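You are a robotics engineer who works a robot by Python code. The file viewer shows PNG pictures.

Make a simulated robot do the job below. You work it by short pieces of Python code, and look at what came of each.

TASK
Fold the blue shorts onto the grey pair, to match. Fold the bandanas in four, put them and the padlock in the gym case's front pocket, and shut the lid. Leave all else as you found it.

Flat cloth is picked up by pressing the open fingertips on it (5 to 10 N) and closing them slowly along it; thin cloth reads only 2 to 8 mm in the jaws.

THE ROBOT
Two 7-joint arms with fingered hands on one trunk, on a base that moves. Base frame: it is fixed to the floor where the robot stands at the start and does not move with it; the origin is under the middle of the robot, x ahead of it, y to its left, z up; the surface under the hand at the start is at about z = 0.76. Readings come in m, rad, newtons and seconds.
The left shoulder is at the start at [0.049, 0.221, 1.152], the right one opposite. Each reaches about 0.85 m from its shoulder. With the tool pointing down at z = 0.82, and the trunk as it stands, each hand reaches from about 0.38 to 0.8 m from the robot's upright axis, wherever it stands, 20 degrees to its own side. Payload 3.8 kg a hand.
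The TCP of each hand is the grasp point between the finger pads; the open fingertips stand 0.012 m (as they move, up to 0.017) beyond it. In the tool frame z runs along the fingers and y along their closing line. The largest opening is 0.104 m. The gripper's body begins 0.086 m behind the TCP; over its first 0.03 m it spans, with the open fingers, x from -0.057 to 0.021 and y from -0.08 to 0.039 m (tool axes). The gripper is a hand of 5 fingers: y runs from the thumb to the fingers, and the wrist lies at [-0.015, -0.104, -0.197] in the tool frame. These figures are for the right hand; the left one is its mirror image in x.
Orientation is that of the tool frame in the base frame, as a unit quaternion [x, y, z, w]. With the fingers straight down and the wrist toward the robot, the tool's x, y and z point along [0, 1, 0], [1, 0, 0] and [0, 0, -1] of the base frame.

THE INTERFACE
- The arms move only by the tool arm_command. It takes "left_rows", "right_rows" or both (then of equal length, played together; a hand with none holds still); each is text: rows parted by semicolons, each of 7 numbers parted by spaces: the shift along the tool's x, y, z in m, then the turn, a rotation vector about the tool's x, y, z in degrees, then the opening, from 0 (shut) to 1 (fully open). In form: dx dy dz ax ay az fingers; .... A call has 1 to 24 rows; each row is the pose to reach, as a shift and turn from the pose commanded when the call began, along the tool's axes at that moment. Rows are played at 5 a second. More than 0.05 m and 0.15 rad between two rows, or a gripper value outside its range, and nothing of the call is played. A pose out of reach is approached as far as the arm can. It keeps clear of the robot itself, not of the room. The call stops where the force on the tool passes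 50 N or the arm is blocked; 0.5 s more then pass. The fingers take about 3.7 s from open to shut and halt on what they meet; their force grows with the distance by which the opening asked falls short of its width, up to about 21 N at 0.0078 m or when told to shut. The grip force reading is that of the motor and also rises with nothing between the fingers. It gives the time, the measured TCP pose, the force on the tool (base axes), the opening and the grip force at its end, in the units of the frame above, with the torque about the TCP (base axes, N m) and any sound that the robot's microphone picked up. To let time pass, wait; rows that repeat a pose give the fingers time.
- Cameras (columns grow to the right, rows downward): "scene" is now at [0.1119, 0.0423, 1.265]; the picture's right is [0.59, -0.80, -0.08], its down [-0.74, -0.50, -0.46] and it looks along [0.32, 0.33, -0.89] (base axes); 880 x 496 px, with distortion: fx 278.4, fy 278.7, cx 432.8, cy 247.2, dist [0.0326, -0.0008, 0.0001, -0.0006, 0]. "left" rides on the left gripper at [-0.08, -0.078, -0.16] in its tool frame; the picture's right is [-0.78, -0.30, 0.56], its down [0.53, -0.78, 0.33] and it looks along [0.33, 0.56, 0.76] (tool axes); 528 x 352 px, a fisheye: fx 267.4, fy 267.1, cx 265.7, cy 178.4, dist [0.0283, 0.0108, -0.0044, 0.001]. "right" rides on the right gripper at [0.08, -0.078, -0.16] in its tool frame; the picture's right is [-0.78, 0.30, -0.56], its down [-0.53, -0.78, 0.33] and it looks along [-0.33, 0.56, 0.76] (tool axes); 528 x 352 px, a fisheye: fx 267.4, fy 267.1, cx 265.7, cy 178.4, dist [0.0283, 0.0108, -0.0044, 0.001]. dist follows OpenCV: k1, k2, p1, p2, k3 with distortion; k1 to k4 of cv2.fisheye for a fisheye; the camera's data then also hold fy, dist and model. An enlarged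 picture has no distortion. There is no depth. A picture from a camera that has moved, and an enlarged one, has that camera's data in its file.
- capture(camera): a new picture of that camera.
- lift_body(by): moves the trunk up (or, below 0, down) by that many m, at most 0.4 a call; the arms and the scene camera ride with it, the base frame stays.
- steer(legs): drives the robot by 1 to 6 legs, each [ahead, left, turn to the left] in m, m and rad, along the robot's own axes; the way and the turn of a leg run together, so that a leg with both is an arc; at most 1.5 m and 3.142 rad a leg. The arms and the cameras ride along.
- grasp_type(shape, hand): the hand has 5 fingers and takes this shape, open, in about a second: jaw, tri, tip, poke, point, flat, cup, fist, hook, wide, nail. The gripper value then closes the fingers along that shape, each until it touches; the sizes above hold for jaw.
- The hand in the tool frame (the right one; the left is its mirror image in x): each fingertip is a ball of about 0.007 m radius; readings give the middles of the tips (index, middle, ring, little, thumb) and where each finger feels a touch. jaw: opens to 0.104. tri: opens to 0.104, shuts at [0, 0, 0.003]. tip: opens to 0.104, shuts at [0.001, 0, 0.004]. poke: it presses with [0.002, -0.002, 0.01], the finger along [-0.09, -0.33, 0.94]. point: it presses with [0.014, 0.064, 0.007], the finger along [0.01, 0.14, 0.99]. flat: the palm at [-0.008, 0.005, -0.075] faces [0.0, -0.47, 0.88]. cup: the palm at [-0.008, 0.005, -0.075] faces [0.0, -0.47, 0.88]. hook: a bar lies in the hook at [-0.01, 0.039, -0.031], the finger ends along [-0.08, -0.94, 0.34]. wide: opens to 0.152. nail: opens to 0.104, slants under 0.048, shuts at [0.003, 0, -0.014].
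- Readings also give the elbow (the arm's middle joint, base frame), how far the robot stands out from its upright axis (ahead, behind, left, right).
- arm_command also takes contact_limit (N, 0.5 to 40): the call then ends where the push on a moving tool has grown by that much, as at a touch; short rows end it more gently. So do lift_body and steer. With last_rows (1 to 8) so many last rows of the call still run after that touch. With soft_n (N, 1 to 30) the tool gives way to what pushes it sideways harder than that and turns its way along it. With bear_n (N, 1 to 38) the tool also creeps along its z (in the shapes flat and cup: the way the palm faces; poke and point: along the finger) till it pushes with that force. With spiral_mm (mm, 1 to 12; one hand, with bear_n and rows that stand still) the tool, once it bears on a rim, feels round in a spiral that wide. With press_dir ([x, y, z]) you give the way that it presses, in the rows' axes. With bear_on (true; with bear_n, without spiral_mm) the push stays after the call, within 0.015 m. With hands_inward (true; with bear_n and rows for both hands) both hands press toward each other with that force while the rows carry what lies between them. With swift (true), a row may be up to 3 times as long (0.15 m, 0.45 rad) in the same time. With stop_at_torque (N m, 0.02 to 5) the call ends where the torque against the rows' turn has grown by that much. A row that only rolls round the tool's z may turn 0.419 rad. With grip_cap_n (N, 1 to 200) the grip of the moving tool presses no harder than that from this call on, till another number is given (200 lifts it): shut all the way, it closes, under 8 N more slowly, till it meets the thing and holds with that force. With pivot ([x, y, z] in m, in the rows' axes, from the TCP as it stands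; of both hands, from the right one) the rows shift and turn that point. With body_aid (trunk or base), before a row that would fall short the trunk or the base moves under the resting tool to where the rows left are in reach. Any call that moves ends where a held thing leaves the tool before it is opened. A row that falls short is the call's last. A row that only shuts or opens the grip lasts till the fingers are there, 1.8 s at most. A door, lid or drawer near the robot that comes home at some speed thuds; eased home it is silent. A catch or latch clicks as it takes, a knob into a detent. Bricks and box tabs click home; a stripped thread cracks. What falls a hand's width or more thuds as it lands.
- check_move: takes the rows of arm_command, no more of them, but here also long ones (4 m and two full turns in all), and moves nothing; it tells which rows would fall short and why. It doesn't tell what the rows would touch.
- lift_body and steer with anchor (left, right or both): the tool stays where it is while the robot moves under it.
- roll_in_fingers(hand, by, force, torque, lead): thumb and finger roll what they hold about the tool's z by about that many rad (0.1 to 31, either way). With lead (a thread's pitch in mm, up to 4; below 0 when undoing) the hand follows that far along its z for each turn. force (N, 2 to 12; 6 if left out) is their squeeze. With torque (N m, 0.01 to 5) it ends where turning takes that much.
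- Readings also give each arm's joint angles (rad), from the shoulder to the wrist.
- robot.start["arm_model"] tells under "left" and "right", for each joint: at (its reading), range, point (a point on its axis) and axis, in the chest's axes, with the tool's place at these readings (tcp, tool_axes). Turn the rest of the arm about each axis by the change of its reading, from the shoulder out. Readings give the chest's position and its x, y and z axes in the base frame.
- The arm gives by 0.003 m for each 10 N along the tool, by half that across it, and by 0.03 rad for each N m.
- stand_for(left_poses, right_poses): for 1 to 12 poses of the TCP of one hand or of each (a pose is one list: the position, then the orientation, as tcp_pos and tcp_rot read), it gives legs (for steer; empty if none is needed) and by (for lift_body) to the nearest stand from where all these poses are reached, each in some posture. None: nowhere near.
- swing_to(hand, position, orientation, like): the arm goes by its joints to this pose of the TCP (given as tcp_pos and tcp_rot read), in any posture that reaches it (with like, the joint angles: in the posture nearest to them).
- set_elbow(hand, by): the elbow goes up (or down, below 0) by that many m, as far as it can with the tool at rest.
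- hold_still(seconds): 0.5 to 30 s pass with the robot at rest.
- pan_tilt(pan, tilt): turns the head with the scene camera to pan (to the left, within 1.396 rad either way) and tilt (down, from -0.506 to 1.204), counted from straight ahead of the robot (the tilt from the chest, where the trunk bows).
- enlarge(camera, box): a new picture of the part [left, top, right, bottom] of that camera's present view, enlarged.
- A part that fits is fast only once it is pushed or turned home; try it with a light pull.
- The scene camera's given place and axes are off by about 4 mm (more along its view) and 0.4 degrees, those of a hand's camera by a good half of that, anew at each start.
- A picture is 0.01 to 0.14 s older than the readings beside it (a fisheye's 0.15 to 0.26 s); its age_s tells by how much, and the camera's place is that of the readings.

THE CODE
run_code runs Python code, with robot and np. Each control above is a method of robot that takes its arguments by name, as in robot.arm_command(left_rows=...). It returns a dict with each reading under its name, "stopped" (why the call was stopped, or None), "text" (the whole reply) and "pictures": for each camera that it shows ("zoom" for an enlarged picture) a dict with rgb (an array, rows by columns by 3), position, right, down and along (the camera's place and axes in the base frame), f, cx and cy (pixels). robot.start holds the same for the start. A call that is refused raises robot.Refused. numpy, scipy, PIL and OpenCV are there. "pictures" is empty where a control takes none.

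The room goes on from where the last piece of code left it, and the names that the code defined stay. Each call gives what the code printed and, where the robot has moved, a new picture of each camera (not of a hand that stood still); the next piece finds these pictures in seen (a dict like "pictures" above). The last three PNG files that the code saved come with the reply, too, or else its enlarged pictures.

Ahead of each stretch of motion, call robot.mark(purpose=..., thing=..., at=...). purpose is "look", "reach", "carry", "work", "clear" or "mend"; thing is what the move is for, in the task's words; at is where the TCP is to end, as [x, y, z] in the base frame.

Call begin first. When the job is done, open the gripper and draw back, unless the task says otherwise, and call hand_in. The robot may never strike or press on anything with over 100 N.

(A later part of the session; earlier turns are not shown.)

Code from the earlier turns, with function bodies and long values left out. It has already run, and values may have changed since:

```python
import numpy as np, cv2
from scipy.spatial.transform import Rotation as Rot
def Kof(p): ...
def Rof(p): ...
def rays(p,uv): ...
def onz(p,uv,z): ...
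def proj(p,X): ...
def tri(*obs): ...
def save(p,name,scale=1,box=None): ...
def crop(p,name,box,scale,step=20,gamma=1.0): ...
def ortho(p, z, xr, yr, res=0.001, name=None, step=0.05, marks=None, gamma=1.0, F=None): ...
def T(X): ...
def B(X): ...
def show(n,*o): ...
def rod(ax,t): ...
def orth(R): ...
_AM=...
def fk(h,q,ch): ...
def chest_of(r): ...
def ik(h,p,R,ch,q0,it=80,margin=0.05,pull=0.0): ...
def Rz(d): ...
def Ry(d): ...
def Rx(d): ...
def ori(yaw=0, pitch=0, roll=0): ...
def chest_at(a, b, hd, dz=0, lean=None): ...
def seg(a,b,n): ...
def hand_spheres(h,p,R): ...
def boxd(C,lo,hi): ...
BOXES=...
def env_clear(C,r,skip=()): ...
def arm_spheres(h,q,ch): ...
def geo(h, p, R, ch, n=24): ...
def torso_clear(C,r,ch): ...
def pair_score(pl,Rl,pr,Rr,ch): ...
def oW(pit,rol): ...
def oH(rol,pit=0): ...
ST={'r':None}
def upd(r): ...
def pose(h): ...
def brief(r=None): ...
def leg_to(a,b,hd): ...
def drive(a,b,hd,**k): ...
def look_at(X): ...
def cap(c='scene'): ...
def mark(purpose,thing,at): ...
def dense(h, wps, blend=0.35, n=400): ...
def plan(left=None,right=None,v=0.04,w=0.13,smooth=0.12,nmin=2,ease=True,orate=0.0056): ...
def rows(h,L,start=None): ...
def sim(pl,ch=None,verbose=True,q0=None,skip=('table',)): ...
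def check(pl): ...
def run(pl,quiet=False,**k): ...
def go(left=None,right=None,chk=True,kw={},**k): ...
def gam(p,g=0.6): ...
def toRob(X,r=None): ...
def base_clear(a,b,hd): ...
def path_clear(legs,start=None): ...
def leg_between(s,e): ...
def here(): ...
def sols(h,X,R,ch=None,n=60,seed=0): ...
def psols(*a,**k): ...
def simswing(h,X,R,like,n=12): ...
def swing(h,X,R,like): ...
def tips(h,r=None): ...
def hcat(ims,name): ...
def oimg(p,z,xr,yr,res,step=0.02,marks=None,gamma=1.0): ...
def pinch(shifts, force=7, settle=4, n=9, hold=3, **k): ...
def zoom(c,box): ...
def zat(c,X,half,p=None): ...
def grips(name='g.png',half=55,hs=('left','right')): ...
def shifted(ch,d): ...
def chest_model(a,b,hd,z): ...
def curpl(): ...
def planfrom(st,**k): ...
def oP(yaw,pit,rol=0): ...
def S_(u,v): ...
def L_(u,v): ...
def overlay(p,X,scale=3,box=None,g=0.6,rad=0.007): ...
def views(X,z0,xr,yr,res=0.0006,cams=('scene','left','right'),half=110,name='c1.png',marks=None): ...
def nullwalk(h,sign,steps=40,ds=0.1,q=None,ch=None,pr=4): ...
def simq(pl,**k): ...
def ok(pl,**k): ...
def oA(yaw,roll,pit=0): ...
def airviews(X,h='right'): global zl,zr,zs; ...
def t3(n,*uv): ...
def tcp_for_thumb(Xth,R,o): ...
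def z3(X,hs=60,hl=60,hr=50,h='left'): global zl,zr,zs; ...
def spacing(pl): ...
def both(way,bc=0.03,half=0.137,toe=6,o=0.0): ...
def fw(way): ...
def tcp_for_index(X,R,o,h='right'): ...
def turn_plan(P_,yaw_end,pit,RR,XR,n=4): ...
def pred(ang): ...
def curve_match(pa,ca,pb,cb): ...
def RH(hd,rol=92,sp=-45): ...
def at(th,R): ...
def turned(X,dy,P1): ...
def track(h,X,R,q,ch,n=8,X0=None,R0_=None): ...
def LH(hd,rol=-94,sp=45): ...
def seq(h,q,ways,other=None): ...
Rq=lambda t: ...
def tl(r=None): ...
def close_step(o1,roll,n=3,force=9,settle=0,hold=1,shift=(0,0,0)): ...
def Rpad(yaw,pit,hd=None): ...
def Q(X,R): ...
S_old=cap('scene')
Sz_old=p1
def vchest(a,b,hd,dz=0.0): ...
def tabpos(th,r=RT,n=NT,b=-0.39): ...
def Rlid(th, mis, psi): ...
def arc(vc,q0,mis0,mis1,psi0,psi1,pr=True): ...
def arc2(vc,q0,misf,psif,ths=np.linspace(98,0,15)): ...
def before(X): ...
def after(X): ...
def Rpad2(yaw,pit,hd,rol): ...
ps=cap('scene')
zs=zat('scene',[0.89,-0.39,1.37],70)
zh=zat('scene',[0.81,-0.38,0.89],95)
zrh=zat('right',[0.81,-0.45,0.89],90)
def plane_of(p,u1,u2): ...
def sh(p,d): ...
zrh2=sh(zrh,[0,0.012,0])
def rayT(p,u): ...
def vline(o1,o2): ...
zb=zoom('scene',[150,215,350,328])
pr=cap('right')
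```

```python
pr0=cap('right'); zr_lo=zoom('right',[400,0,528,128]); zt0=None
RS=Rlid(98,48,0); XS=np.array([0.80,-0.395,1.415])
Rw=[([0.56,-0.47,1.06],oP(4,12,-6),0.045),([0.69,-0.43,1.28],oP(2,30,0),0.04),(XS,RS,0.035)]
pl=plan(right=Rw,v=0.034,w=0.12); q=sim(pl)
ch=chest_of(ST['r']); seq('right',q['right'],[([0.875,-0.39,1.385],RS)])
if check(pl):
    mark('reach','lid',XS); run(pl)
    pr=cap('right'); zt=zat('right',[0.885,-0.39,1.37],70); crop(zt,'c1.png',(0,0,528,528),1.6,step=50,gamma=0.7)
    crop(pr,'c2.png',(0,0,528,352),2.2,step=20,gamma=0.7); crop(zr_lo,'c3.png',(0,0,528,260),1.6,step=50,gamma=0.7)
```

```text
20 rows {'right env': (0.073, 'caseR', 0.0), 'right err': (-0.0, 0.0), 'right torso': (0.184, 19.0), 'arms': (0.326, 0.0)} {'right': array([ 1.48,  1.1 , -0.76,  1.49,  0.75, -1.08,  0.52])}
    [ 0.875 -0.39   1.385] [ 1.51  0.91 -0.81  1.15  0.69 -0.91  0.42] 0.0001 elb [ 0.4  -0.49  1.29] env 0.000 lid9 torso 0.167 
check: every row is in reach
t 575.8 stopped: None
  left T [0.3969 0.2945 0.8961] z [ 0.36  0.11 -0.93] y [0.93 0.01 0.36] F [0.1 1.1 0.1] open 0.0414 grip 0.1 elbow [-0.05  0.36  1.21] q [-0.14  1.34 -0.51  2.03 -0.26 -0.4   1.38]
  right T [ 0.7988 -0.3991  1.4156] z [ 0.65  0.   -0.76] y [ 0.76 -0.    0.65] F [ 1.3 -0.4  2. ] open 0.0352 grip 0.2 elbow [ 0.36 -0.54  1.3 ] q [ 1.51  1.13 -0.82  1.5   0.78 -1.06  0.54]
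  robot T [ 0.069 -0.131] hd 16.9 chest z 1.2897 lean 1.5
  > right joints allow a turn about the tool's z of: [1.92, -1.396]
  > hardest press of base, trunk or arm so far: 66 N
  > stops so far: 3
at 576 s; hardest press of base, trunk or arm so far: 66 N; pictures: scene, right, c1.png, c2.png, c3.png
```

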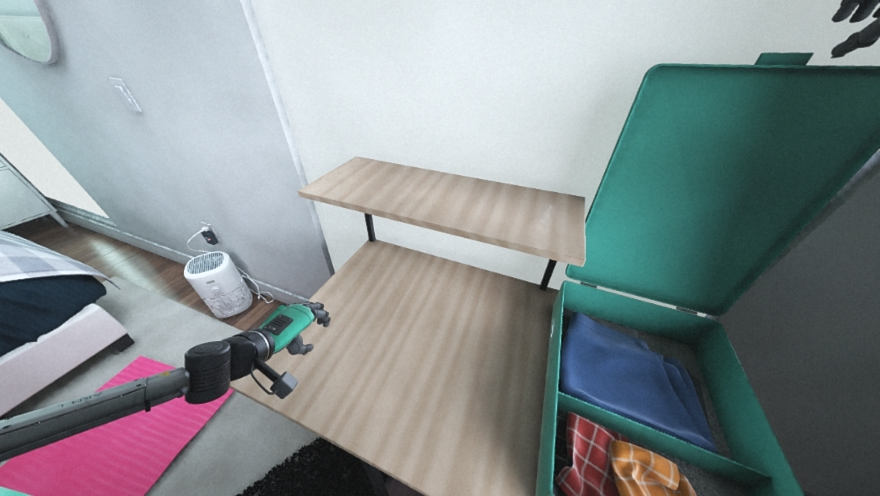

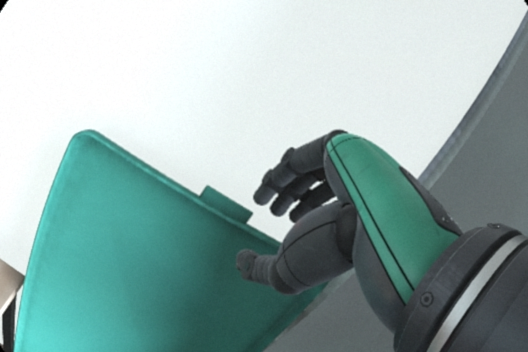

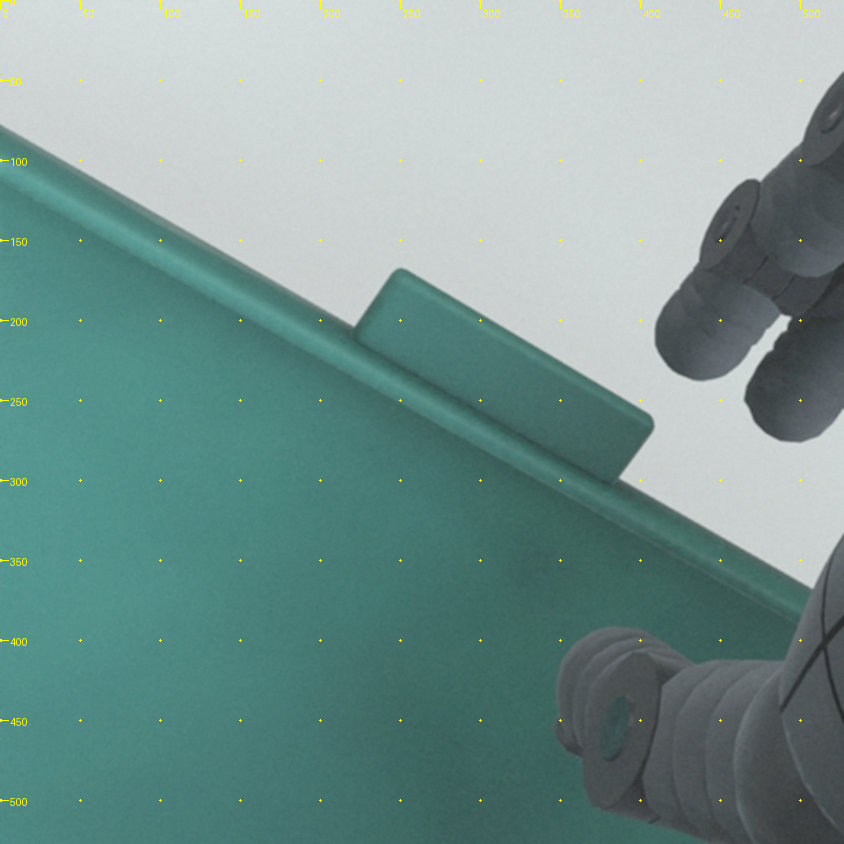

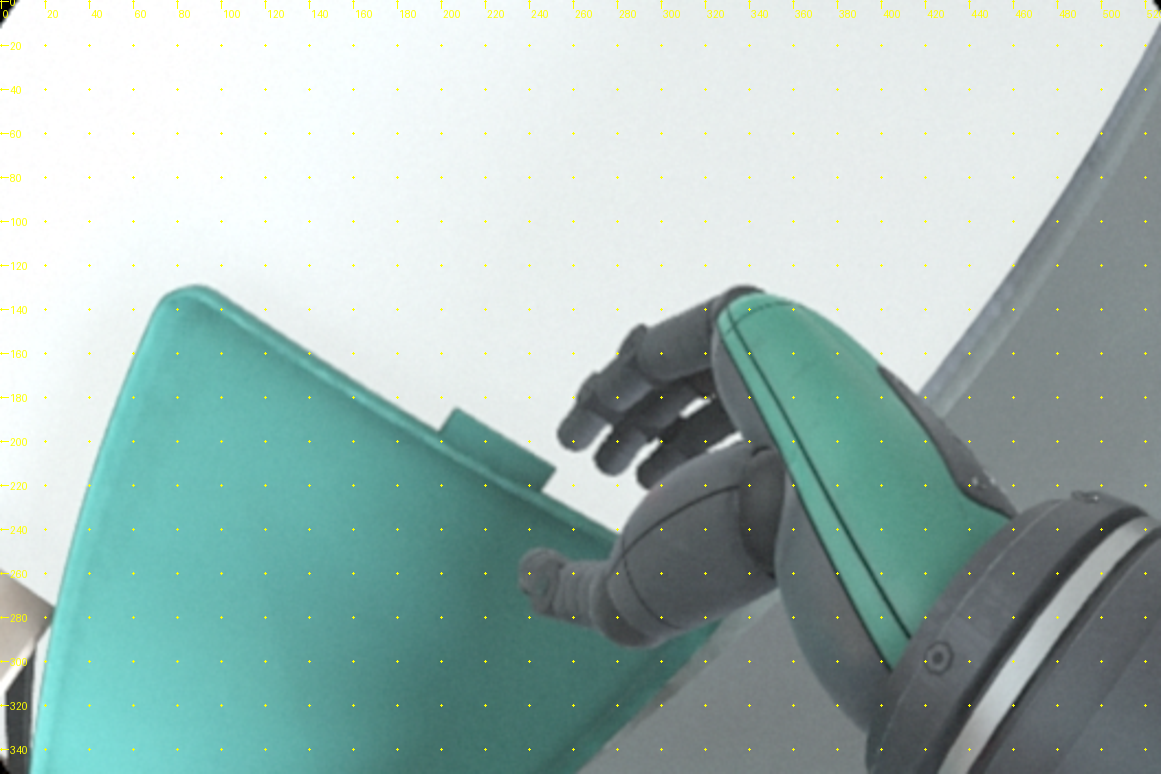

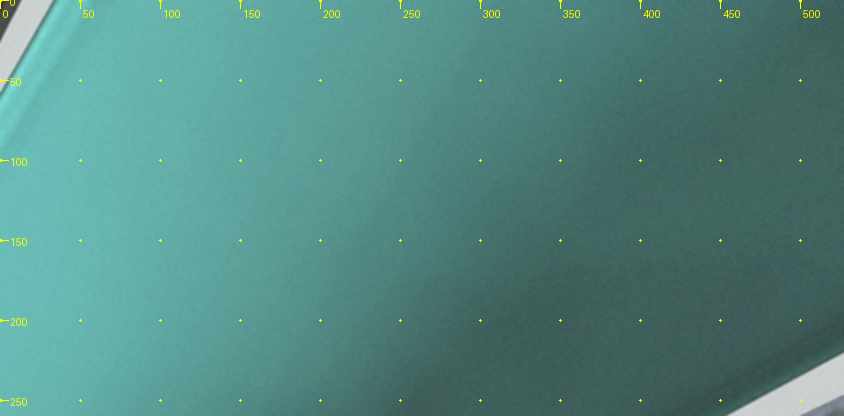

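```python
import inspect
def tri2(r1,r2):
    (p,d),(q,e)=r1,r2
    t=np.linalg.lstsq(np.c_[d,-e],q-p,rcond=None)[0]; A=p+t[0]*d; Bq=q+t[1]*e
    return ((A+Bq)/2).round(4), round(float(np.linalg.norm(A-Bq)),4)
for u,v in [((250,168),(334,206)),((409,263),(626,217)),((222,211),(305,275)),((383,302),(585,289))]:
    print(tri2(rayT(zt,u),rayT(zs,v)))
for u in [(418,177),(470,108),(526,12)]:
    print([vline(rayT(pr,u),rayT(S_old,v)).round(3) for v in [(765,0),(703,105)]],[vline(rayT(pr,u),rayT(pr0,v)).round(3) for v in [(365,78),(520,22)]])
for v in [(365,78),(520,22)]:
    print([vline(rayT(pr0,v),rayT(S_old,w)).round(3) for w in [(765,0),(703,105)]])
from PIL import Image
p=cap('right'); s=cap('scene')
Image.fromarray(np.array(p['rgb']).astype(np.uint8)).resize((1056,704),Image.LANCZOS).save('r.png')
Image.fromarray(np.array(s['rgb']).astype(np.uint8)).save('s.png')
Image.fromarray(np.array(zt['rgb']).astype(np.uint8)).save('zt.png')
print(T(p['position']),T(s['position']))
```

```text
(array([ 0.9132, -0.3703,  1.3771]), 0.003)
(array([ 0.9142, -0.4337,  1.3771]), 0.005)
(array([ 0.9073, -0.3705,  1.3617]), 0.0025)
(array([ 0.9107, -0.4339,  1.3611]), 0.0053)
[array([ 0.916, -0.596]), array([ 0.91 , -0.591])] [array([ 0.91, -0.59]), array([ 0.915, -0.596])]
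[array([ 0.912, -0.594]), array([ 0.907, -0.589])] [array([ 0.908, -0.59 ]), array([ 0.913, -0.595])]
[array([ 0.925, -0.603]), array([ 0.919, -0.597])] [array([ 0.914, -0.592]), array([ 0.919, -0.597])]
[array([ 0.904, -0.588]), array([ 0.909, -0.59 ])]
[array([ 0.914, -0.595]), array([ 0.92 , -0.598])]
[ 0.6361 -0.3199  1.4885] [ 0.1606 -0.0919  1.4338]
at 576 s; hardest press of base, trunk or arm so far: 66 N; pictures: r.png, s.png, zt.png
```

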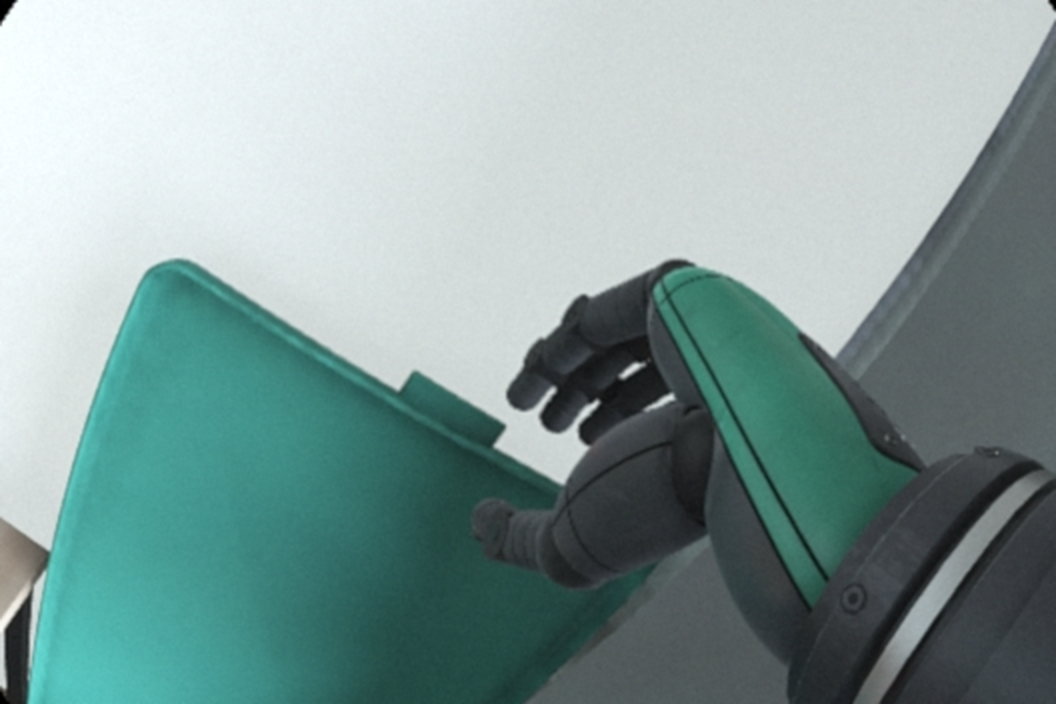

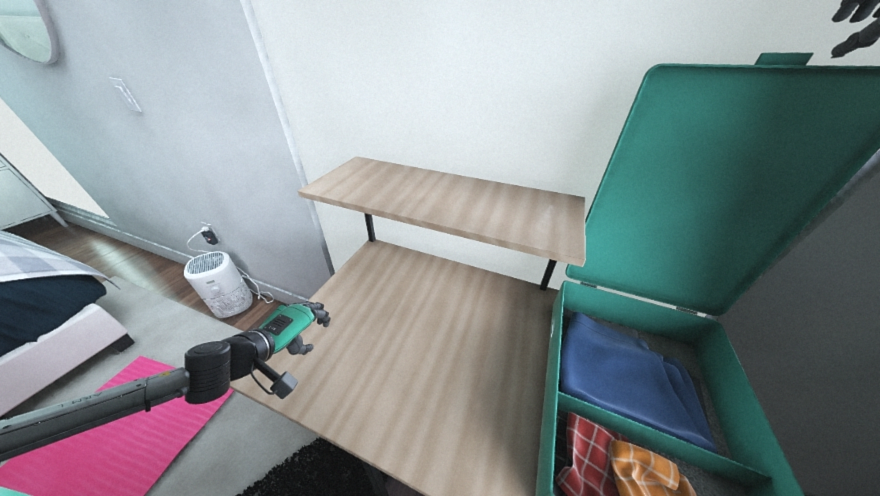

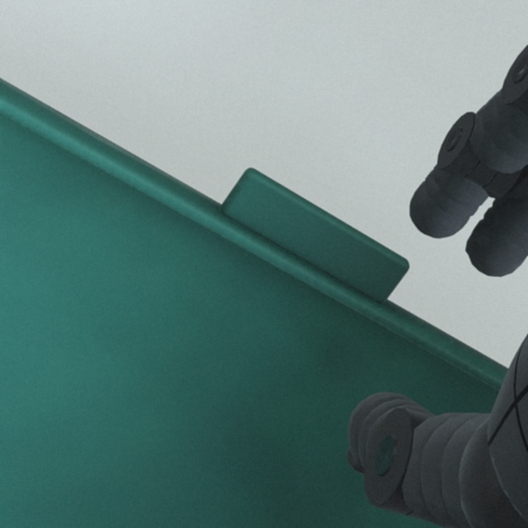

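```python
mark('reach','gym case lid',(0.86,-0.39,1.40))
pl=plan(right=[((0.858,-0.39,1.402),RS,0.035)],v=0.02)
check(pl)
r=run(pl,contact_limit=4)
tl(); print(tips('right').round(4))
pr2=cap('right'); zt2=zat('right',(0.89,-0.40,1.385),60,pr2)
zs2=zat('scene',(0.88,-0.39,1.385),75)
Image.fromarray(np.array(zt2['rgb']).astype(np.uint8)).save('zt2.png')
Image.fromarray(np.array(zs2['rgb']).astype(np.uint8)).save('zs2.png')
```

```text
check: every row is in reach
t 578.7 stopped: None
  left T [0.397  0.2946 0.8959] z [ 0.36  0.11 -0.93] y [0.93 0.01 0.36] F [0.1 1.  0.1] open 0.0414 grip 0.0 elbow [-0.05  0.36  1.21] q [-0.14  1.34 -0.51  2.03 -0.26 -0.4   1.38]
  right T [ 0.8585 -0.3905  1.4015] z [ 0.65 -0.   -0.76] y [ 0.76 -0.    0.65] F [ 1.5 -0.5  1.9] open 0.0352 grip 0.2 elbow [ 0.4 -0.5  1.3] q [ 1.55  0.96 -0.84  1.22  0.72 -0.95  0.44]
  robot T [ 0.069 -0.131] hd 16.9 chest z 1.2897 lean 1.5
  > right joints allow a turn about the tool's z of: [1.396, -1.047]
  > hardest press of base, trunk or arm so far: 66 N
  > stops so far: 3
   F [ 1.5 -0.5  1.9] M [-0.057  0.345  0.07 ] []
[[ 0.8803 -0.3842  1.4144]
 [ 0.88   -0.4012  1.4147]
 [ 0.8784 -0.4185  1.4178]
 [ 0.871  -0.4327  1.4281]
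 [ 0.8416 -0.3908  1.3824]]
at 579 s; hardest press of base, trunk or arm so far: 66 N; pictures: scene, right, zt2.png, zs2.png
```

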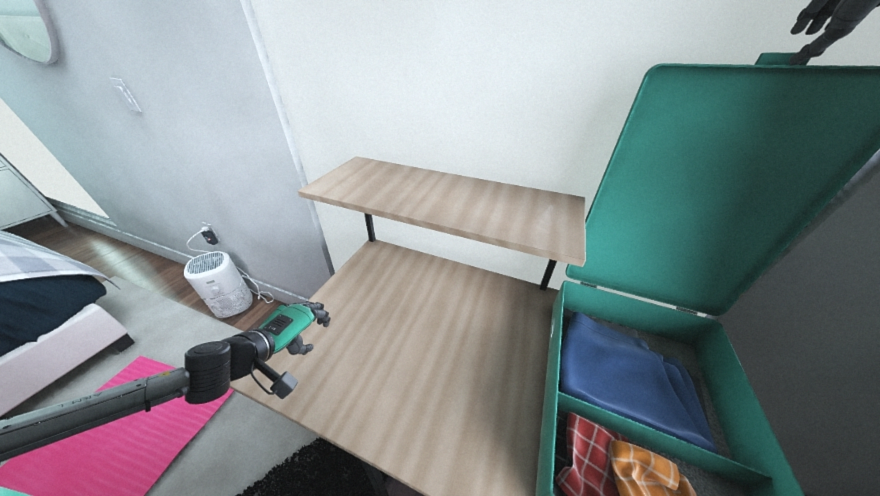

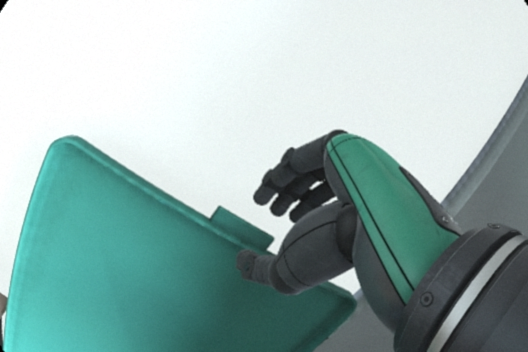

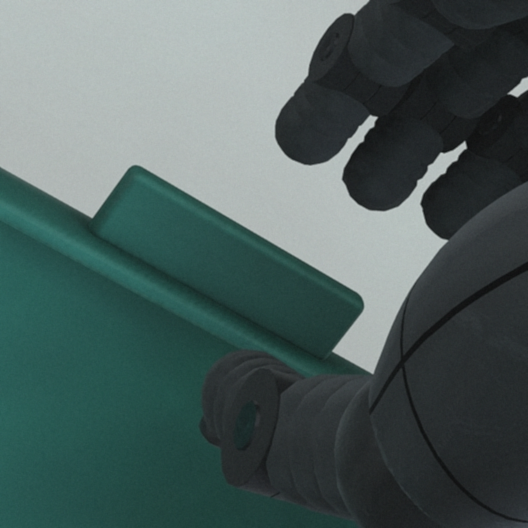

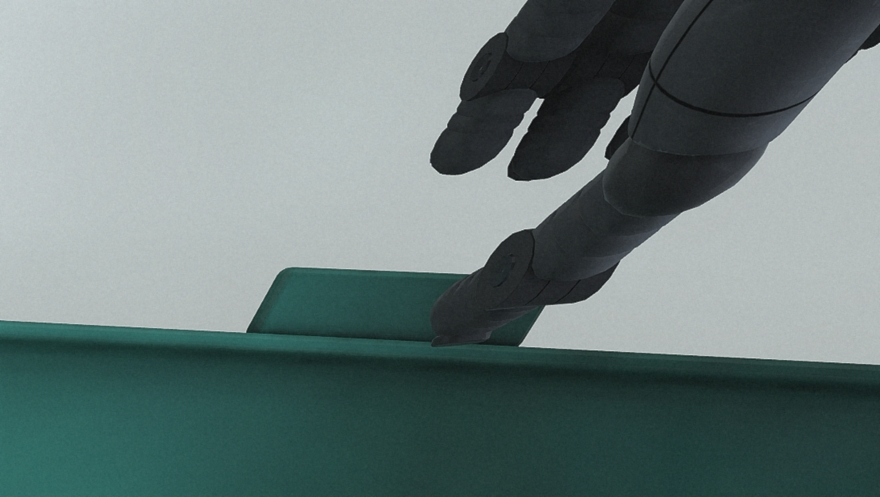

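```python
for u,v in [((249,166),(133,163)),((411,264),(367,300)),((222,208),(91,221)),((383,302),(325,359))]:
    print(tri2(rayT(zt,u),rayT(zt2,v)))
# width-based
for p_,u,v in [(zt,(249,166),(411,264)),(zt2,(133,163),(367,300))]:
    for a in (0.87,0.88,0.89,0.90):
        o,d=rayT(p_,u); X=o+d*(a-o[0])/d[0]; o,d=rayT(p_,v); Y=o+d*(a-o[0])/d[0]
        print(a,X.round(4),Y.round(4),np.linalg.norm(X-Y).round(4))
# scene: index/middle tips vs told
tp=tips('right')
for X in tp[[0,1,4]]: print(proj(zs2,B(X)).round(0), proj(zt2,B(X)).round(0))
z3=zoom('right',[430,60,528,230]); Image.fromarray(np.array(z3['rgb']).astype(np.uint8)).save('z3.png')
Image.fromarray(np.array(pr2['rgb']).astype(np.uint8)).resize((1056,704),Image.LANCZOS).save('r.png')
```

```text
(array([ 0.9035, -0.3691,  1.3802]), 0.0008)
(array([ 0.9022, -0.4322,  1.3813]), 0.0003)
(array([ 0.9079, -0.371 ,  1.3613]), 0.0007)
(array([ 0.8948, -0.4299,  1.3674]), 0.0009)
0.87 [ 0.87   -0.363   1.3941] [ 0.87   -0.4186  1.3944] 0.0556
0.88 [ 0.88   -0.3649  1.3901] [ 0.88   -0.4228  1.3903] 0.0579
0.89 [ 0.89   -0.3667  1.386 ] [ 0.89   -0.4271  1.3863] 0.0603
0.9 [ 0.9    -0.3686  1.382 ] [ 0.9    -0.4313  1.3823] 0.0627
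0.87 [ 0.87   -0.3595  1.395 ] [ 0.87   -0.4132  1.3956] 0.0537
0.88 [ 0.88   -0.3623  1.3905] [ 0.88   -0.4191  1.3911] 0.0568
0.89 [ 0.89   -0.3651  1.3859] [ 0.89   -0.425   1.3866] 0.0599
0.9 [ 0.9    -0.3679  1.3814] [ 0.9    -0.4309  1.3821] 0.0629
[506. 117.] [303. 127.]
[593. 117.] [373. 172.]
[518. 280.] [242. 395.]
at 579 s; hardest press of base, trunk or arm so far: 66 N; pictures: z3.png, r.png
```

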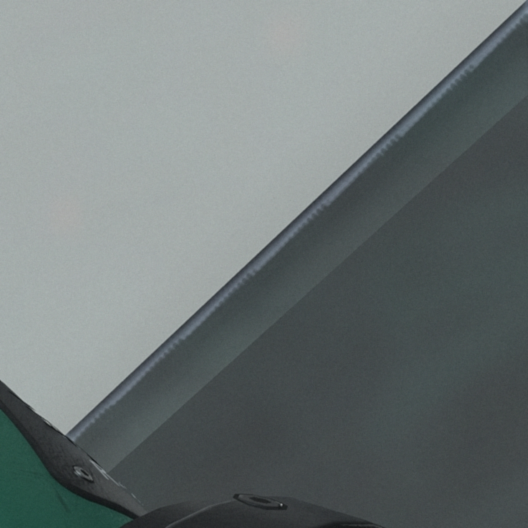

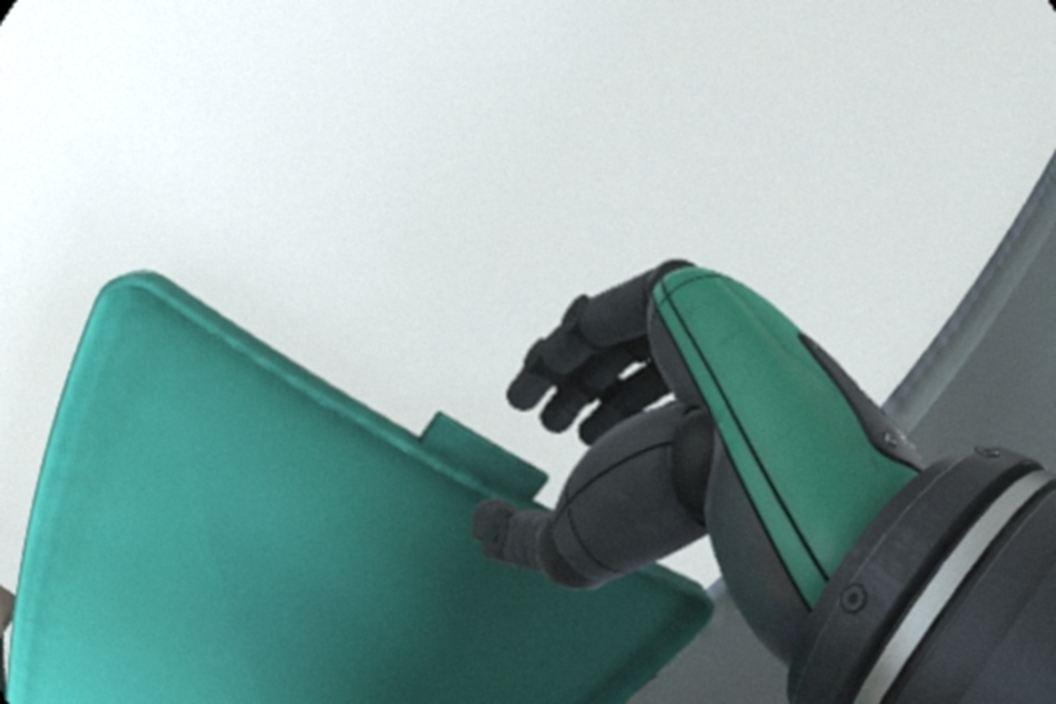

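```python
print(pose('right')[0].round(4) if hasattr(pose('right')[0],'round') else pose('right'))
def edge_pts(p,rows,x0):
    g=np.array(p['rgb']).astype(float).mean(2); out=[]
    for y in rows:
        row=g[y]; 
        xs=[x for x in range(x0,524) if row[x-3]>170 and row[x+3]<150]
        if not xs: continue
        x=xs[0]; hi=row[x-4:x-1].mean(); lo=row[x+3:x+9].min(); th=(hi+lo)/2
        for k in range(x-3,min(x+8,527)):
            if row[k]>=th>row[k+1]: out.append((k+(row[k]-th)/(row[k]-row[k+1]),y)); break
    return out
E={'pr0':(pr0,edge_pts(pr0,range(26,76,8),340)),'pr':(pr,edge_pts(pr,range(30,170,20),400)),'pr2':(pr2,edge_pts(pr2,range(90,200,15),430))}
az={}
for k,(p_,pts) in E.items():
    rs=[rayT(p_,u) for u in pts]
    a_=[np.degrees(np.arctan2(d[1],d[0])) for o,d in rs]
    print(k,T(p_['position']).round(4),np.round(a_,2),[round(float(d[2]),2) for o,d in rs]); az[k]=rs
for k1,k2 in [('pr0','pr'),('pr0','pr2'),('pr','pr2')]:
    print(k1,k2,np.mean([vline(r1,r2) for r1 in az[k1] for r2 in az[k2]],0).round(4))
Image.fromarray(np.array(pr0['rgb']).astype(np.uint8)).resize((1056,704),Image.LANCZOS).save('r0.png')
```

```text
[ 0.9281 -0.168   1.4015]
pr0 [ 0.376  -0.3745  1.0709] [-22.42 -22.44 -22.43 -22.52 -22.57 -22.63 -22.68] [0.25, 0.17, 0.09, 0.01, -0.06, -0.14, -0.21]
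pr [ 0.6361 -0.3199  1.4885] [-44.43 -44.49 -44.49 -44.53 -44.55 -44.59 -44.59] [0.68, 0.62, 0.56, 0.49, 0.42, 0.34, 0.26]
pr2 [ 0.6955 -0.3107  1.4738] [-51.39 -51.4  -51.43 -51.44 -51.46 -51.48 -51.47 -51.49] [0.56, 0.51, 0.46, 0.41, 0.35, 0.29, 0.23, 0.16]
pr0 pr [ 0.9217 -0.6008]
pr0 pr2 [ 0.9293 -0.604 ]
pr pr2 [ 0.9452 -0.6239]
at 579 s; hardest press of base, trunk or arm so far: 66 N; pictures: r0.png
```

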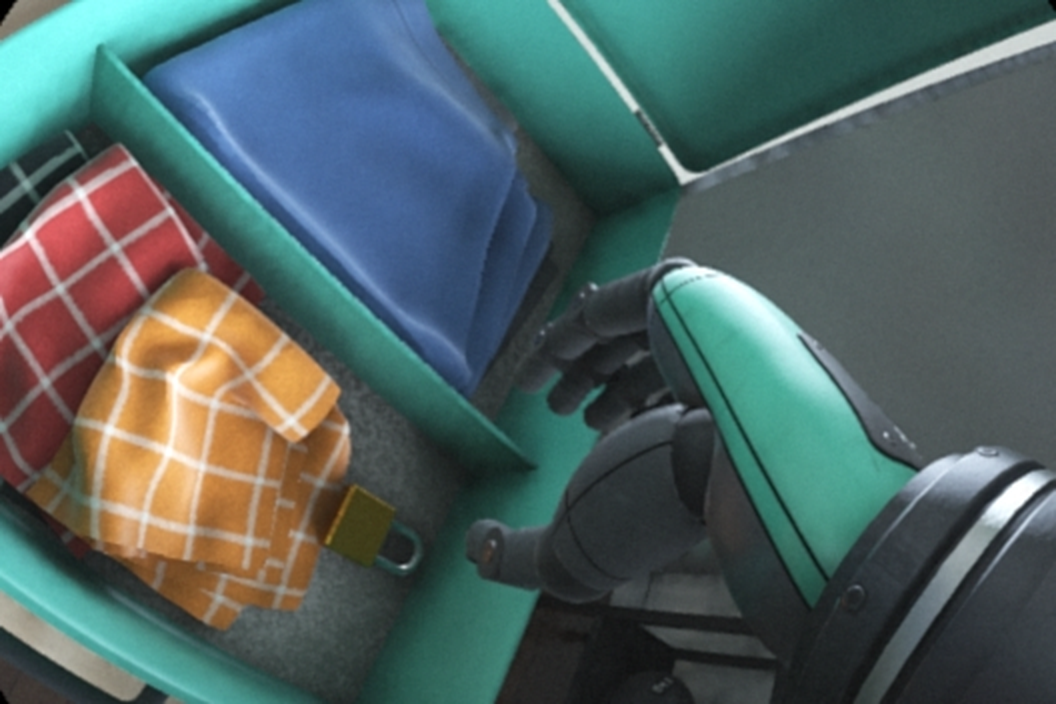

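```python
p0,R0_=pose('right')[:2]
print(type(R0_))
Rm=Rot.from_quat(ST['r']['right_tcp_rot']).as_matrix(); P0=np.array(ST['r']['right_tcp_pos'])
def tool_on_x(p_,uv,x):
    o,d=rayT(p_,uv); ob=Rm.T@(B(o)-P0); db=Rm.T@B(d); t=(x-ob[0])/db[0]; return ob+t*db
zf=zoom('right',[235,110,375,250]); Image.fromarray(gam(np.array(zf['rgb']),0.5) if False else (255*(np.array(zf['rgb'])/255.)**0.55).astype(np.uint8)).resize((900,900),Image.LANCZOS).save('zf.png')
print(zf['rgb'].shape)
print('tip',tool_on_x(zt2,(303,130),0.006).round(4),'DIP',tool_on_x(zt2,(330,48),0.014).round(4))
print('PIP',tool_on_x(pr2,(288,156),0.015).round(4),'MCP',tool_on_x(pr2,(335,137),0.016).round(4))
print('thumb IP',tool_on_x(zt2,(248,428),0.009).round(4),'thumb tip',tool_on_x(zt2,(235,385),0.0).round(4))
print(_AM['right']['rng'].round(2))
```

```text
<class 'numpy.ndarray'>
(528, 528, 3)
tip [0.006  0.0246 0.0044] DIP [ 0.014   0.032  -0.0119]
PIP [ 0.015   0.0403 -0.0351] MCP [ 0.016   0.0283 -0.0823]
thumb IP [ 0.009  -0.0368 -0.0205] thumb tip [ 0.     -0.0233  0.007 ]
[[-1.15  2.97]
 [-0.4   2.57]
 [-2.57  2.57]
 [ 0.03  2.51]
 [-2.86  2.86]
 [-2.01  2.01]
 [-3.    3.  ]]
at 579 s; hardest press of base, trunk or arm so far: 66 N; pictures: zf.png
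```

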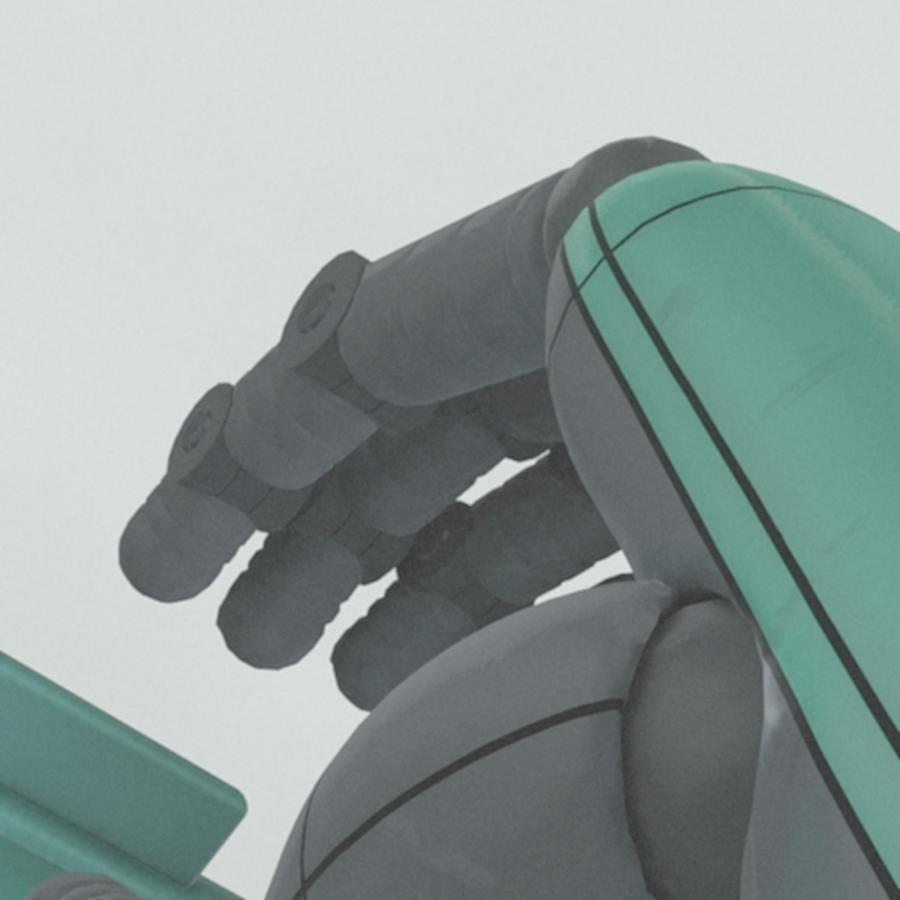

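```python
R1=oP(0,35); o1=0.04
def tcp_for_fing(X,R,o): return np.array(X)-T(R@np.array([0.0,o/2+0.007,0.004]))
W=[tcp_for_fing((0.903,-0.389,1.405),R1,o1),tcp_for_fing((0.914,-0.389,1.395),R1,o1),tcp_for_fing((0.913,-0.389,1.375),R1,o1)]
print(np.round(W,4))
mark('reach','gym case lid',W[-1])
pl=plan(right=[(w,R1,o1) for w in W],v=0.008)
check(pl)
r=run(pl,contact_limit=3)
tl(); print(tips('right').round(4))
pr3=cap('right'); zt3=zat('right',(0.895,-0.40,1.38),60,pr3)
zs3=zat('scene',(0.88,-0.39,1.375),75)
Image.fromarray((255*(np.array(zt3['rgb'])/255.)**0.6).astype(np.uint8)).save('zt2.png')
Image.fromarray((255*(np.array(zs3['rgb'])/255.)**0.6).astype(np.uint8)).save('zs2.png')
```

```text
[[ 0.8786 -0.389   1.3928]
 [ 0.8896 -0.389   1.3828]
 [ 0.8886 -0.389   1.3628]]
check: every row is in reach
t 581.7 stopped: None
  left T [0.397  0.2945 0.896 ] z [ 0.36  0.11 -0.93] y [0.93 0.01 0.36] F [0.  1.2 0.2] open 0.0414 grip 0.1 elbow [-0.05  0.36  1.21] q [-0.14  1.34 -0.51  2.03 -0.26 -0.4   1.38]
  right T [ 0.8877 -0.3893  1.363 ] z [ 0.58 -0.01 -0.82] y [ 0.82 -0.    0.58] F [ 1.2 -0.4  1.7] open 0.0389 grip 0.2 elbow [ 0.41 -0.47  1.3 ] q [ 1.56  0.85 -0.85  1.02  0.73 -0.93  0.36]
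  robot T [ 0.069 -0.131] hd 16.9 chest z 1.2897 lean 1.5
  > right joints allow a turn about the tool's z of: [1.222, -0.698]
  > hardest press of base, trunk or arm so far: 66 N
  > stops so far: 3
   F [ 1.2 -0.4  1.7] M [-0.045  0.311  0.04 ] []
[[ 0.9112 -0.3833  1.375 ]
 [ 0.9119 -0.4003  1.3752]
 [ 0.9106 -0.4171  1.3775]
 [ 0.9038 -0.4321  1.3901]
 [ 0.8662 -0.3887  1.3444]]
at 582 s; hardest press of base, trunk or arm so far: 66 N; pictures: scene, right, zt2.png, zs2.png
```

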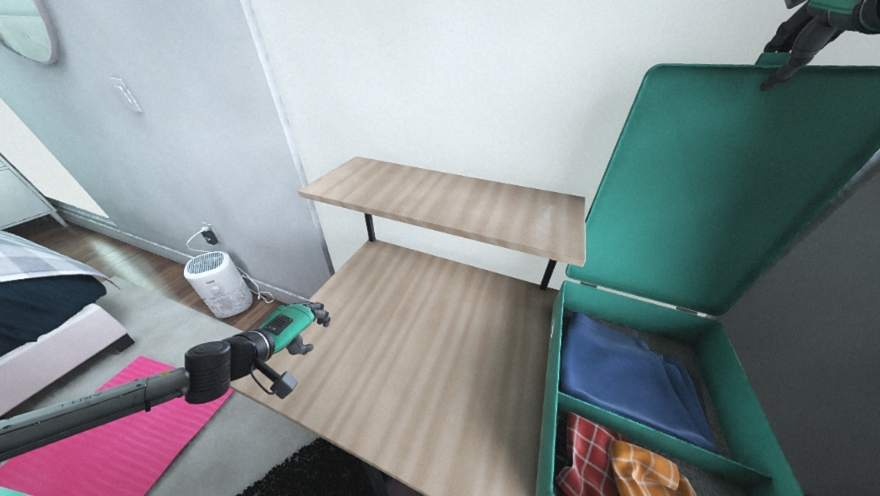

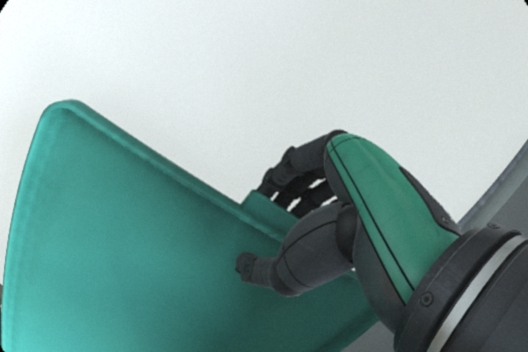

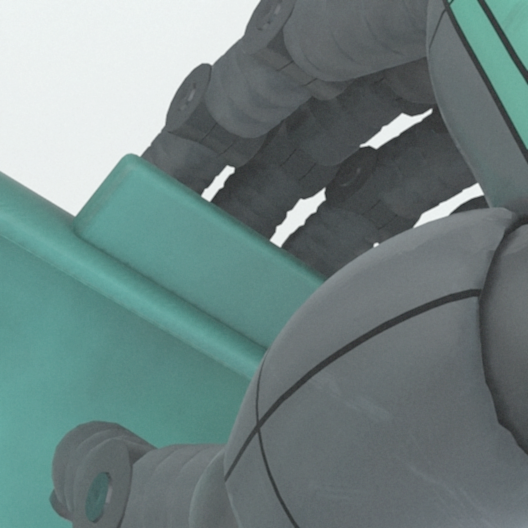

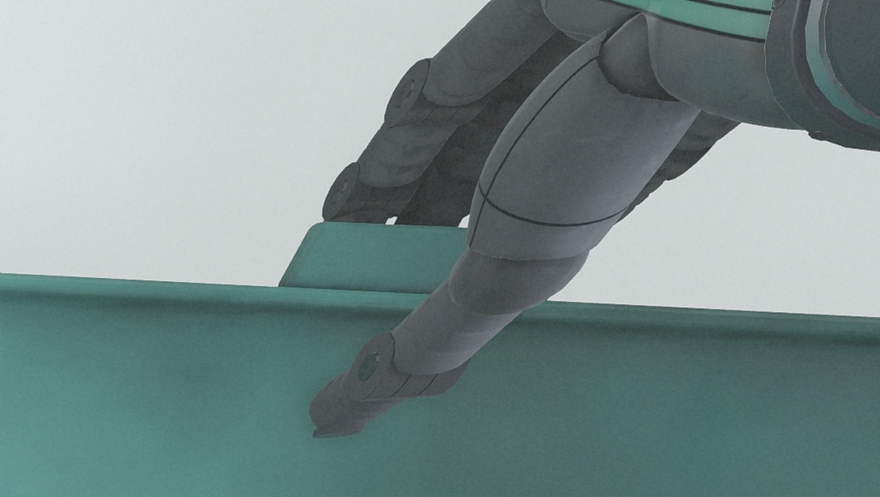

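```python
HG=np.array([0.812,0.885])
def arcpt(phi,r,n=0.0,b=-0.389):
    t=np.radians(phi); u=np.array([-np.cos(t),np.sin(t)]); nn=np.array([np.sin(t),np.cos(t)]); p=HG+r*u+n*nn; return np.array([p[0],b,p[1]])
ways=[]
for phi,pit,o in [(98,32,0.038),(96,27,0.034),(94,22,0.030),(92,18,0.026),(90,16,0.023),(88,14,0.021)]:
    R=oP(0,pit); ways.append((tcp_for_fing(arcpt(phi,0.500,0.010),R,o),R,o))
print(np.round([w[0] for w in ways],4))
mark('work','gym case lid',ways[-1][0])
pl=plan(right=ways,v=0.012)
check(pl)
r=run(pl,contact_limit=15)
tl(); print(tips('right').round(4))
def lidlook(X,hr=60,hs=75):
    global zt3,zs3,pr3
    pr3=cap('right'); zt3=zat('right',X,hr,pr3)
    Image.fromarray((255*(np.array(zt3['rgb'])/255.)**0.6).astype(np.uint8)).save('zt2.png')
    try:
        zs3=zat('scene',X,hs); Image.fromarray((255*(np.array(zs3['rgb'])/255.)**0.6).astype(np.uint8)).save('zs2.png')
    except Exception as e: print('scene zoom',e)
lidlook(T(pose('right')[0]))
```

```text
[[ 0.8673 -0.389   1.3684]
 [ 0.851  -0.389   1.3739]
 [ 0.835  -0.389   1.3786]
 [ 0.8192 -0.389   1.382 ]
 [ 0.8031 -0.389   1.3837]
 [ 0.7866 -0.389   1.3847]]
check: every row is in reach
t 586.6 stopped: None
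  left T [0.397  0.2945 0.896 ] z [ 0.36  0.11 -0.93] y [0.93 0.01 0.36] F [-0.3  1.  -0.1] open 0.0414 grip 0.0 elbow [-0.05  0.36  1.21] q [-0.14  1.35 -0.51  2.04 -0.26 -0.41  1.38]
  right T [ 0.7871 -0.3893  1.3853] z [ 0.23  0.01 -0.97] y [0.97 0.   0.23] F [ 0.5 -0.   0.8] open 0.0212 grip 0.1 elbow [ 0.4  -0.48  1.34] q [ 1.74  0.87 -0.87  1.09  0.91 -1.49  0.3 ]
  robot T [ 0.069 -0.131] hd 16.9 chest z 1.2886 lean 1.5
  > right joints allow a turn about the tool's z of: [1.222, -0.873]
  > hardest press of base, trunk or arm so far: 66 N
  > stops so far: 3
   F [ 0.5 -0.   0.8] M [-0.019  0.129 -0.01 ] []
[[ 0.8043 -0.3831  1.3854]
 [ 0.8042 -0.4006  1.3856]
 [ 0.8052 -0.4182  1.388 ]
 [ 0.8051 -0.4316  1.4014]
 [ 0.7709 -0.3899  1.3786]]
at 587 s; hardest press of base, trunk or arm so far: 66 N; pictures: scene, right, zt2.png, zs2.png
```

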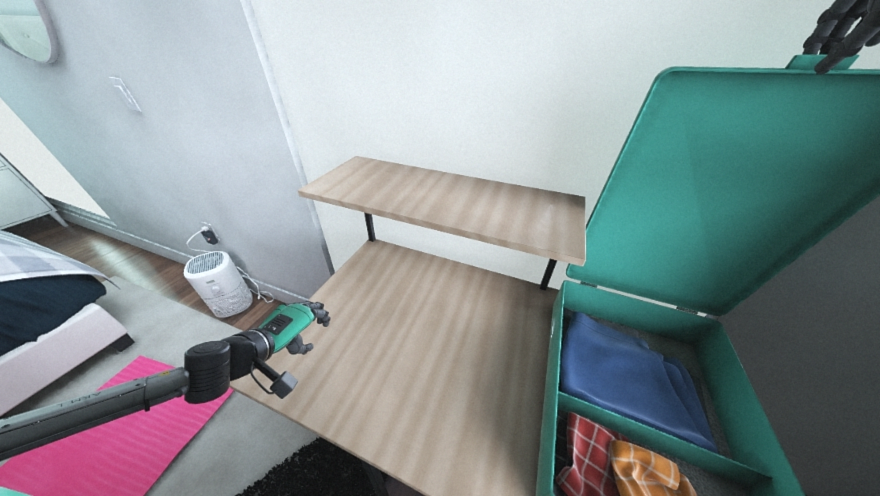

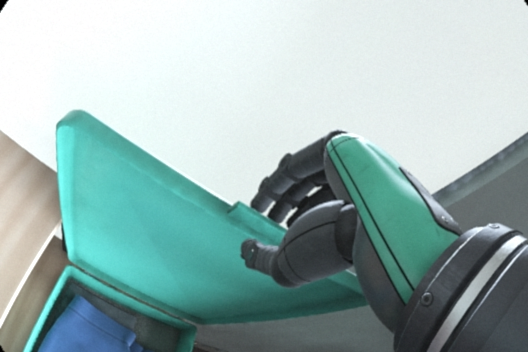

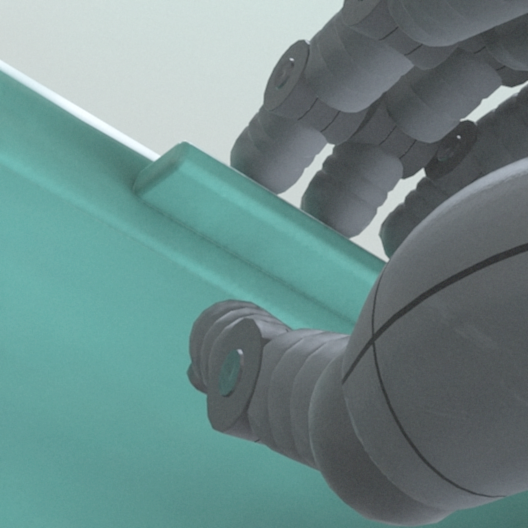

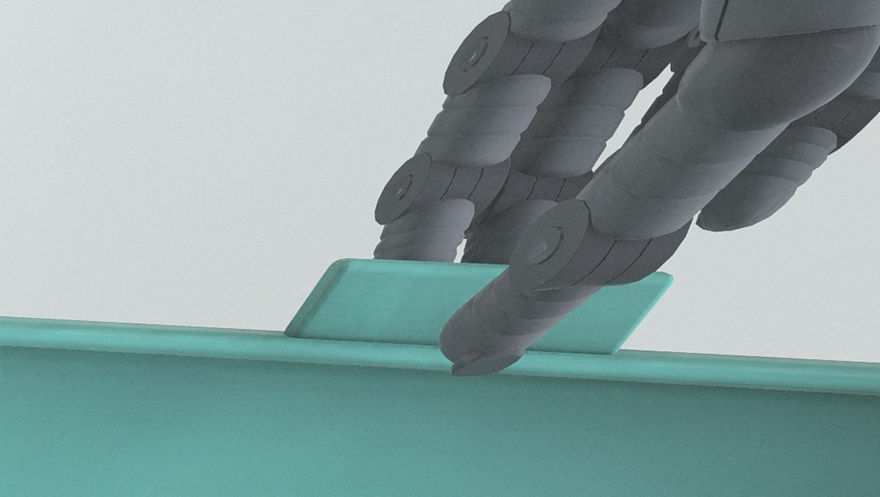

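```python
def onb(p_,uv,b):
    o,d=rayT(p_,uv); return o+d*(b-o[1])/d[1]
for nm,uv in [('top rear',(185,142)),('top front',(176,168)),('base front',(138,196))]:
    print(nm,[onb(zt3,uv,b).round(4) for b in (-0.364,-0.367)])
def ona(p_,uv,a):
    o,d=rayT(p_,uv); return o+d*(a-o[0])/d[0]
print('rear edge',[ona(zt3,uv,0.797).round(4) for uv in [(185,142),(380,258)]])
# scene, relative to finger tips
tp=tips('right')
print('scene: tab top',ona(zs3,(345,258),0.792).round(4),ona(zs3,(675,273),0.792).round(4),'base',ona(zs3,(288,336),0.79).round(4),'thumb',ona(zs3,(478,338),tp[4][0]).round(4),'told',tp[4].round(4))
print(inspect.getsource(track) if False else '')
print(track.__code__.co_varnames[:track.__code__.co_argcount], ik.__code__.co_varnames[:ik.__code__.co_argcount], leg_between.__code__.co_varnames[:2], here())
print([k for k in BOXES] if isinstance(BOXES,dict) else BOXES)
```

```text
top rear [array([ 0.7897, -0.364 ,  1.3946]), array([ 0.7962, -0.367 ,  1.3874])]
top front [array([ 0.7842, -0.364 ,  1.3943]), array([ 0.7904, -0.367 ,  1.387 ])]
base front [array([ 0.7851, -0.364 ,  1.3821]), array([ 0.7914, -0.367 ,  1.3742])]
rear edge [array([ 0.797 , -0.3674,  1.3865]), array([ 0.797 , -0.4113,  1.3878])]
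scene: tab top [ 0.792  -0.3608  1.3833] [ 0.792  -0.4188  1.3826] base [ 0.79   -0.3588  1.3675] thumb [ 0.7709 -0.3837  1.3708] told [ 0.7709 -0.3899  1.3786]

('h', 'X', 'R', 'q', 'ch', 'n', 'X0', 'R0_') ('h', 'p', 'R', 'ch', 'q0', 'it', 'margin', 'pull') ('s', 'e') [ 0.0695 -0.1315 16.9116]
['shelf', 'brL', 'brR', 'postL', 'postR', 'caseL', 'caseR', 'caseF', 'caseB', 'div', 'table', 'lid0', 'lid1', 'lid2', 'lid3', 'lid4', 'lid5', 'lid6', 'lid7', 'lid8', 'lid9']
at 587 s; hardest press of base, trunk or arm so far: 66 N; pictures: none, as the robot has not moved
```

```python
for S2 in [(0.0,-0.10,-14),(0.0,-0.14,-14),(0.0,-0.17,-14),(-0.04,-0.14,-5),(-0.07,-0.14,0),(-0.11,-0.186,16.9),(-0.13,-0.192,16.9)]:
    lg=leg_between(here(),S2)
    vc=vchest(*S2); 
    print(S2,np.round(lg,3),path_clear([lg]),'shoulder',T(fk('right',np.array(ST['r']['right_joints']) if 'right_joints' in ST['r'] else np.zeros(7),vc)[2][1]).round(3))
print([k for k in ST['r'].keys()])
print([l for l in ST['r']['text'].split('\n') if 'stands out' in l or 'behind' in l])
```

```text
(0.0, -0.1, -14) [-0.07   0.034 -0.54 ] ([array([0.059, 0.058, 0.059, 0.059, 0.058, 0.057, 0.055, 0.054, 0.055, 0.056, 0.054])], (np.float64(-0.0), np.float64(-0.1), np.float64(-14.0))) shoulder [-0.036 -0.317  1.288]
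(0.0, -0.14, -14) [-0.07  -0.007 -0.54 ] ([array([0.059, 0.06 , 0.062, 0.064, 0.064, 0.064, 0.066, 0.071, 0.075, 0.078, 0.059])], (np.float64(0.0), np.float64(-0.14), np.float64(-14.0))) shoulder [-0.036 -0.357  1.288]
(0.0, -0.17, -14) [-0.071 -0.037 -0.54 ] ([array([0.06 , 0.062, 0.065, 0.067, 0.068, 0.072, 0.078, 0.085, 0.09 , 0.095, 0.06 ])], (np.float64(-0.0), np.float64(-0.17), np.float64(-14.0))) shoulder [-0.036 -0.387  1.288]
(-0.04, -0.14, -5) [-0.11   0.003 -0.382] ([array([0.061, 0.066, 0.073, 0.08 , 0.086, 0.092, 0.098, 0.104, 0.109, 0.114, 0.061])], (np.float64(-0.04), np.float64(-0.14), np.float64(-5.0))) shoulder [-0.042 -0.36   1.288]
(-0.07, -0.14, 0) [-0.14   0.012 -0.295] ([array([0.062, 0.071, 0.081, 0.09 , 0.1  , 0.11 , 0.12 , 0.13 , 0.139, 0.149, 0.062])], (np.float64(-0.07), np.float64(-0.14), np.float64(-0.0))) shoulder [-0.052 -0.359  1.288]
(-0.11, -0.186, 16.9) [-0.188  0.    -0.   ] ([array([0.065, 0.083, 0.102, 0.121, 0.139, 0.147, 0.156, 0.164, 0.173, 0.184, 0.065])], (np.float64(-0.11), np.float64(-0.186), np.float64(16.9))) shoulder [-0.03  -0.39   1.288]
(-0.13, -0.192, 16.9) [-0.208  0.    -0.   ] ([array([0.065, 0.086, 0.107, 0.127, 0.143, 0.152, 0.162, 0.171, 0.183, 0.196, 0.065])], (np.float64(-0.13), np.float64(-0.192), np.float64(16.9))) shoulder [-0.05  -0.396  1.288]
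['stopped', 'text', 'time', 'left_tcp_pos', 'left_tcp_rot', 'left_wrist_force', 'left_moment', 'left_opening', 'left_finger_force', 'left_shape', 'left_fingertips', 'left_joint angles', 'left_elbow', 'right_tcp_pos', 'right_tcp_rot', 'right_wrist_force', 'right_moment', 'right_opening', 'right_finger_force', 'right_shape', 'right_fingertips', 'right_joint angles', 'right_elbow', "right joints allow a turn about the tool's z of", 'trunk travel left (down, up)', 'robot x, y, heading', 'stands out', 'chest position', 'chest axes', 'head pan, tilt', 'hardest press of base, trunk or arm so far', 'stops so far', 'pictures']
['stands out: [0.66, 0.36, 0.58, 0.52]']
at 587 s; hardest press of base, trunk or arm so far: 66 N; pictures: none, as the robot has not moved
```

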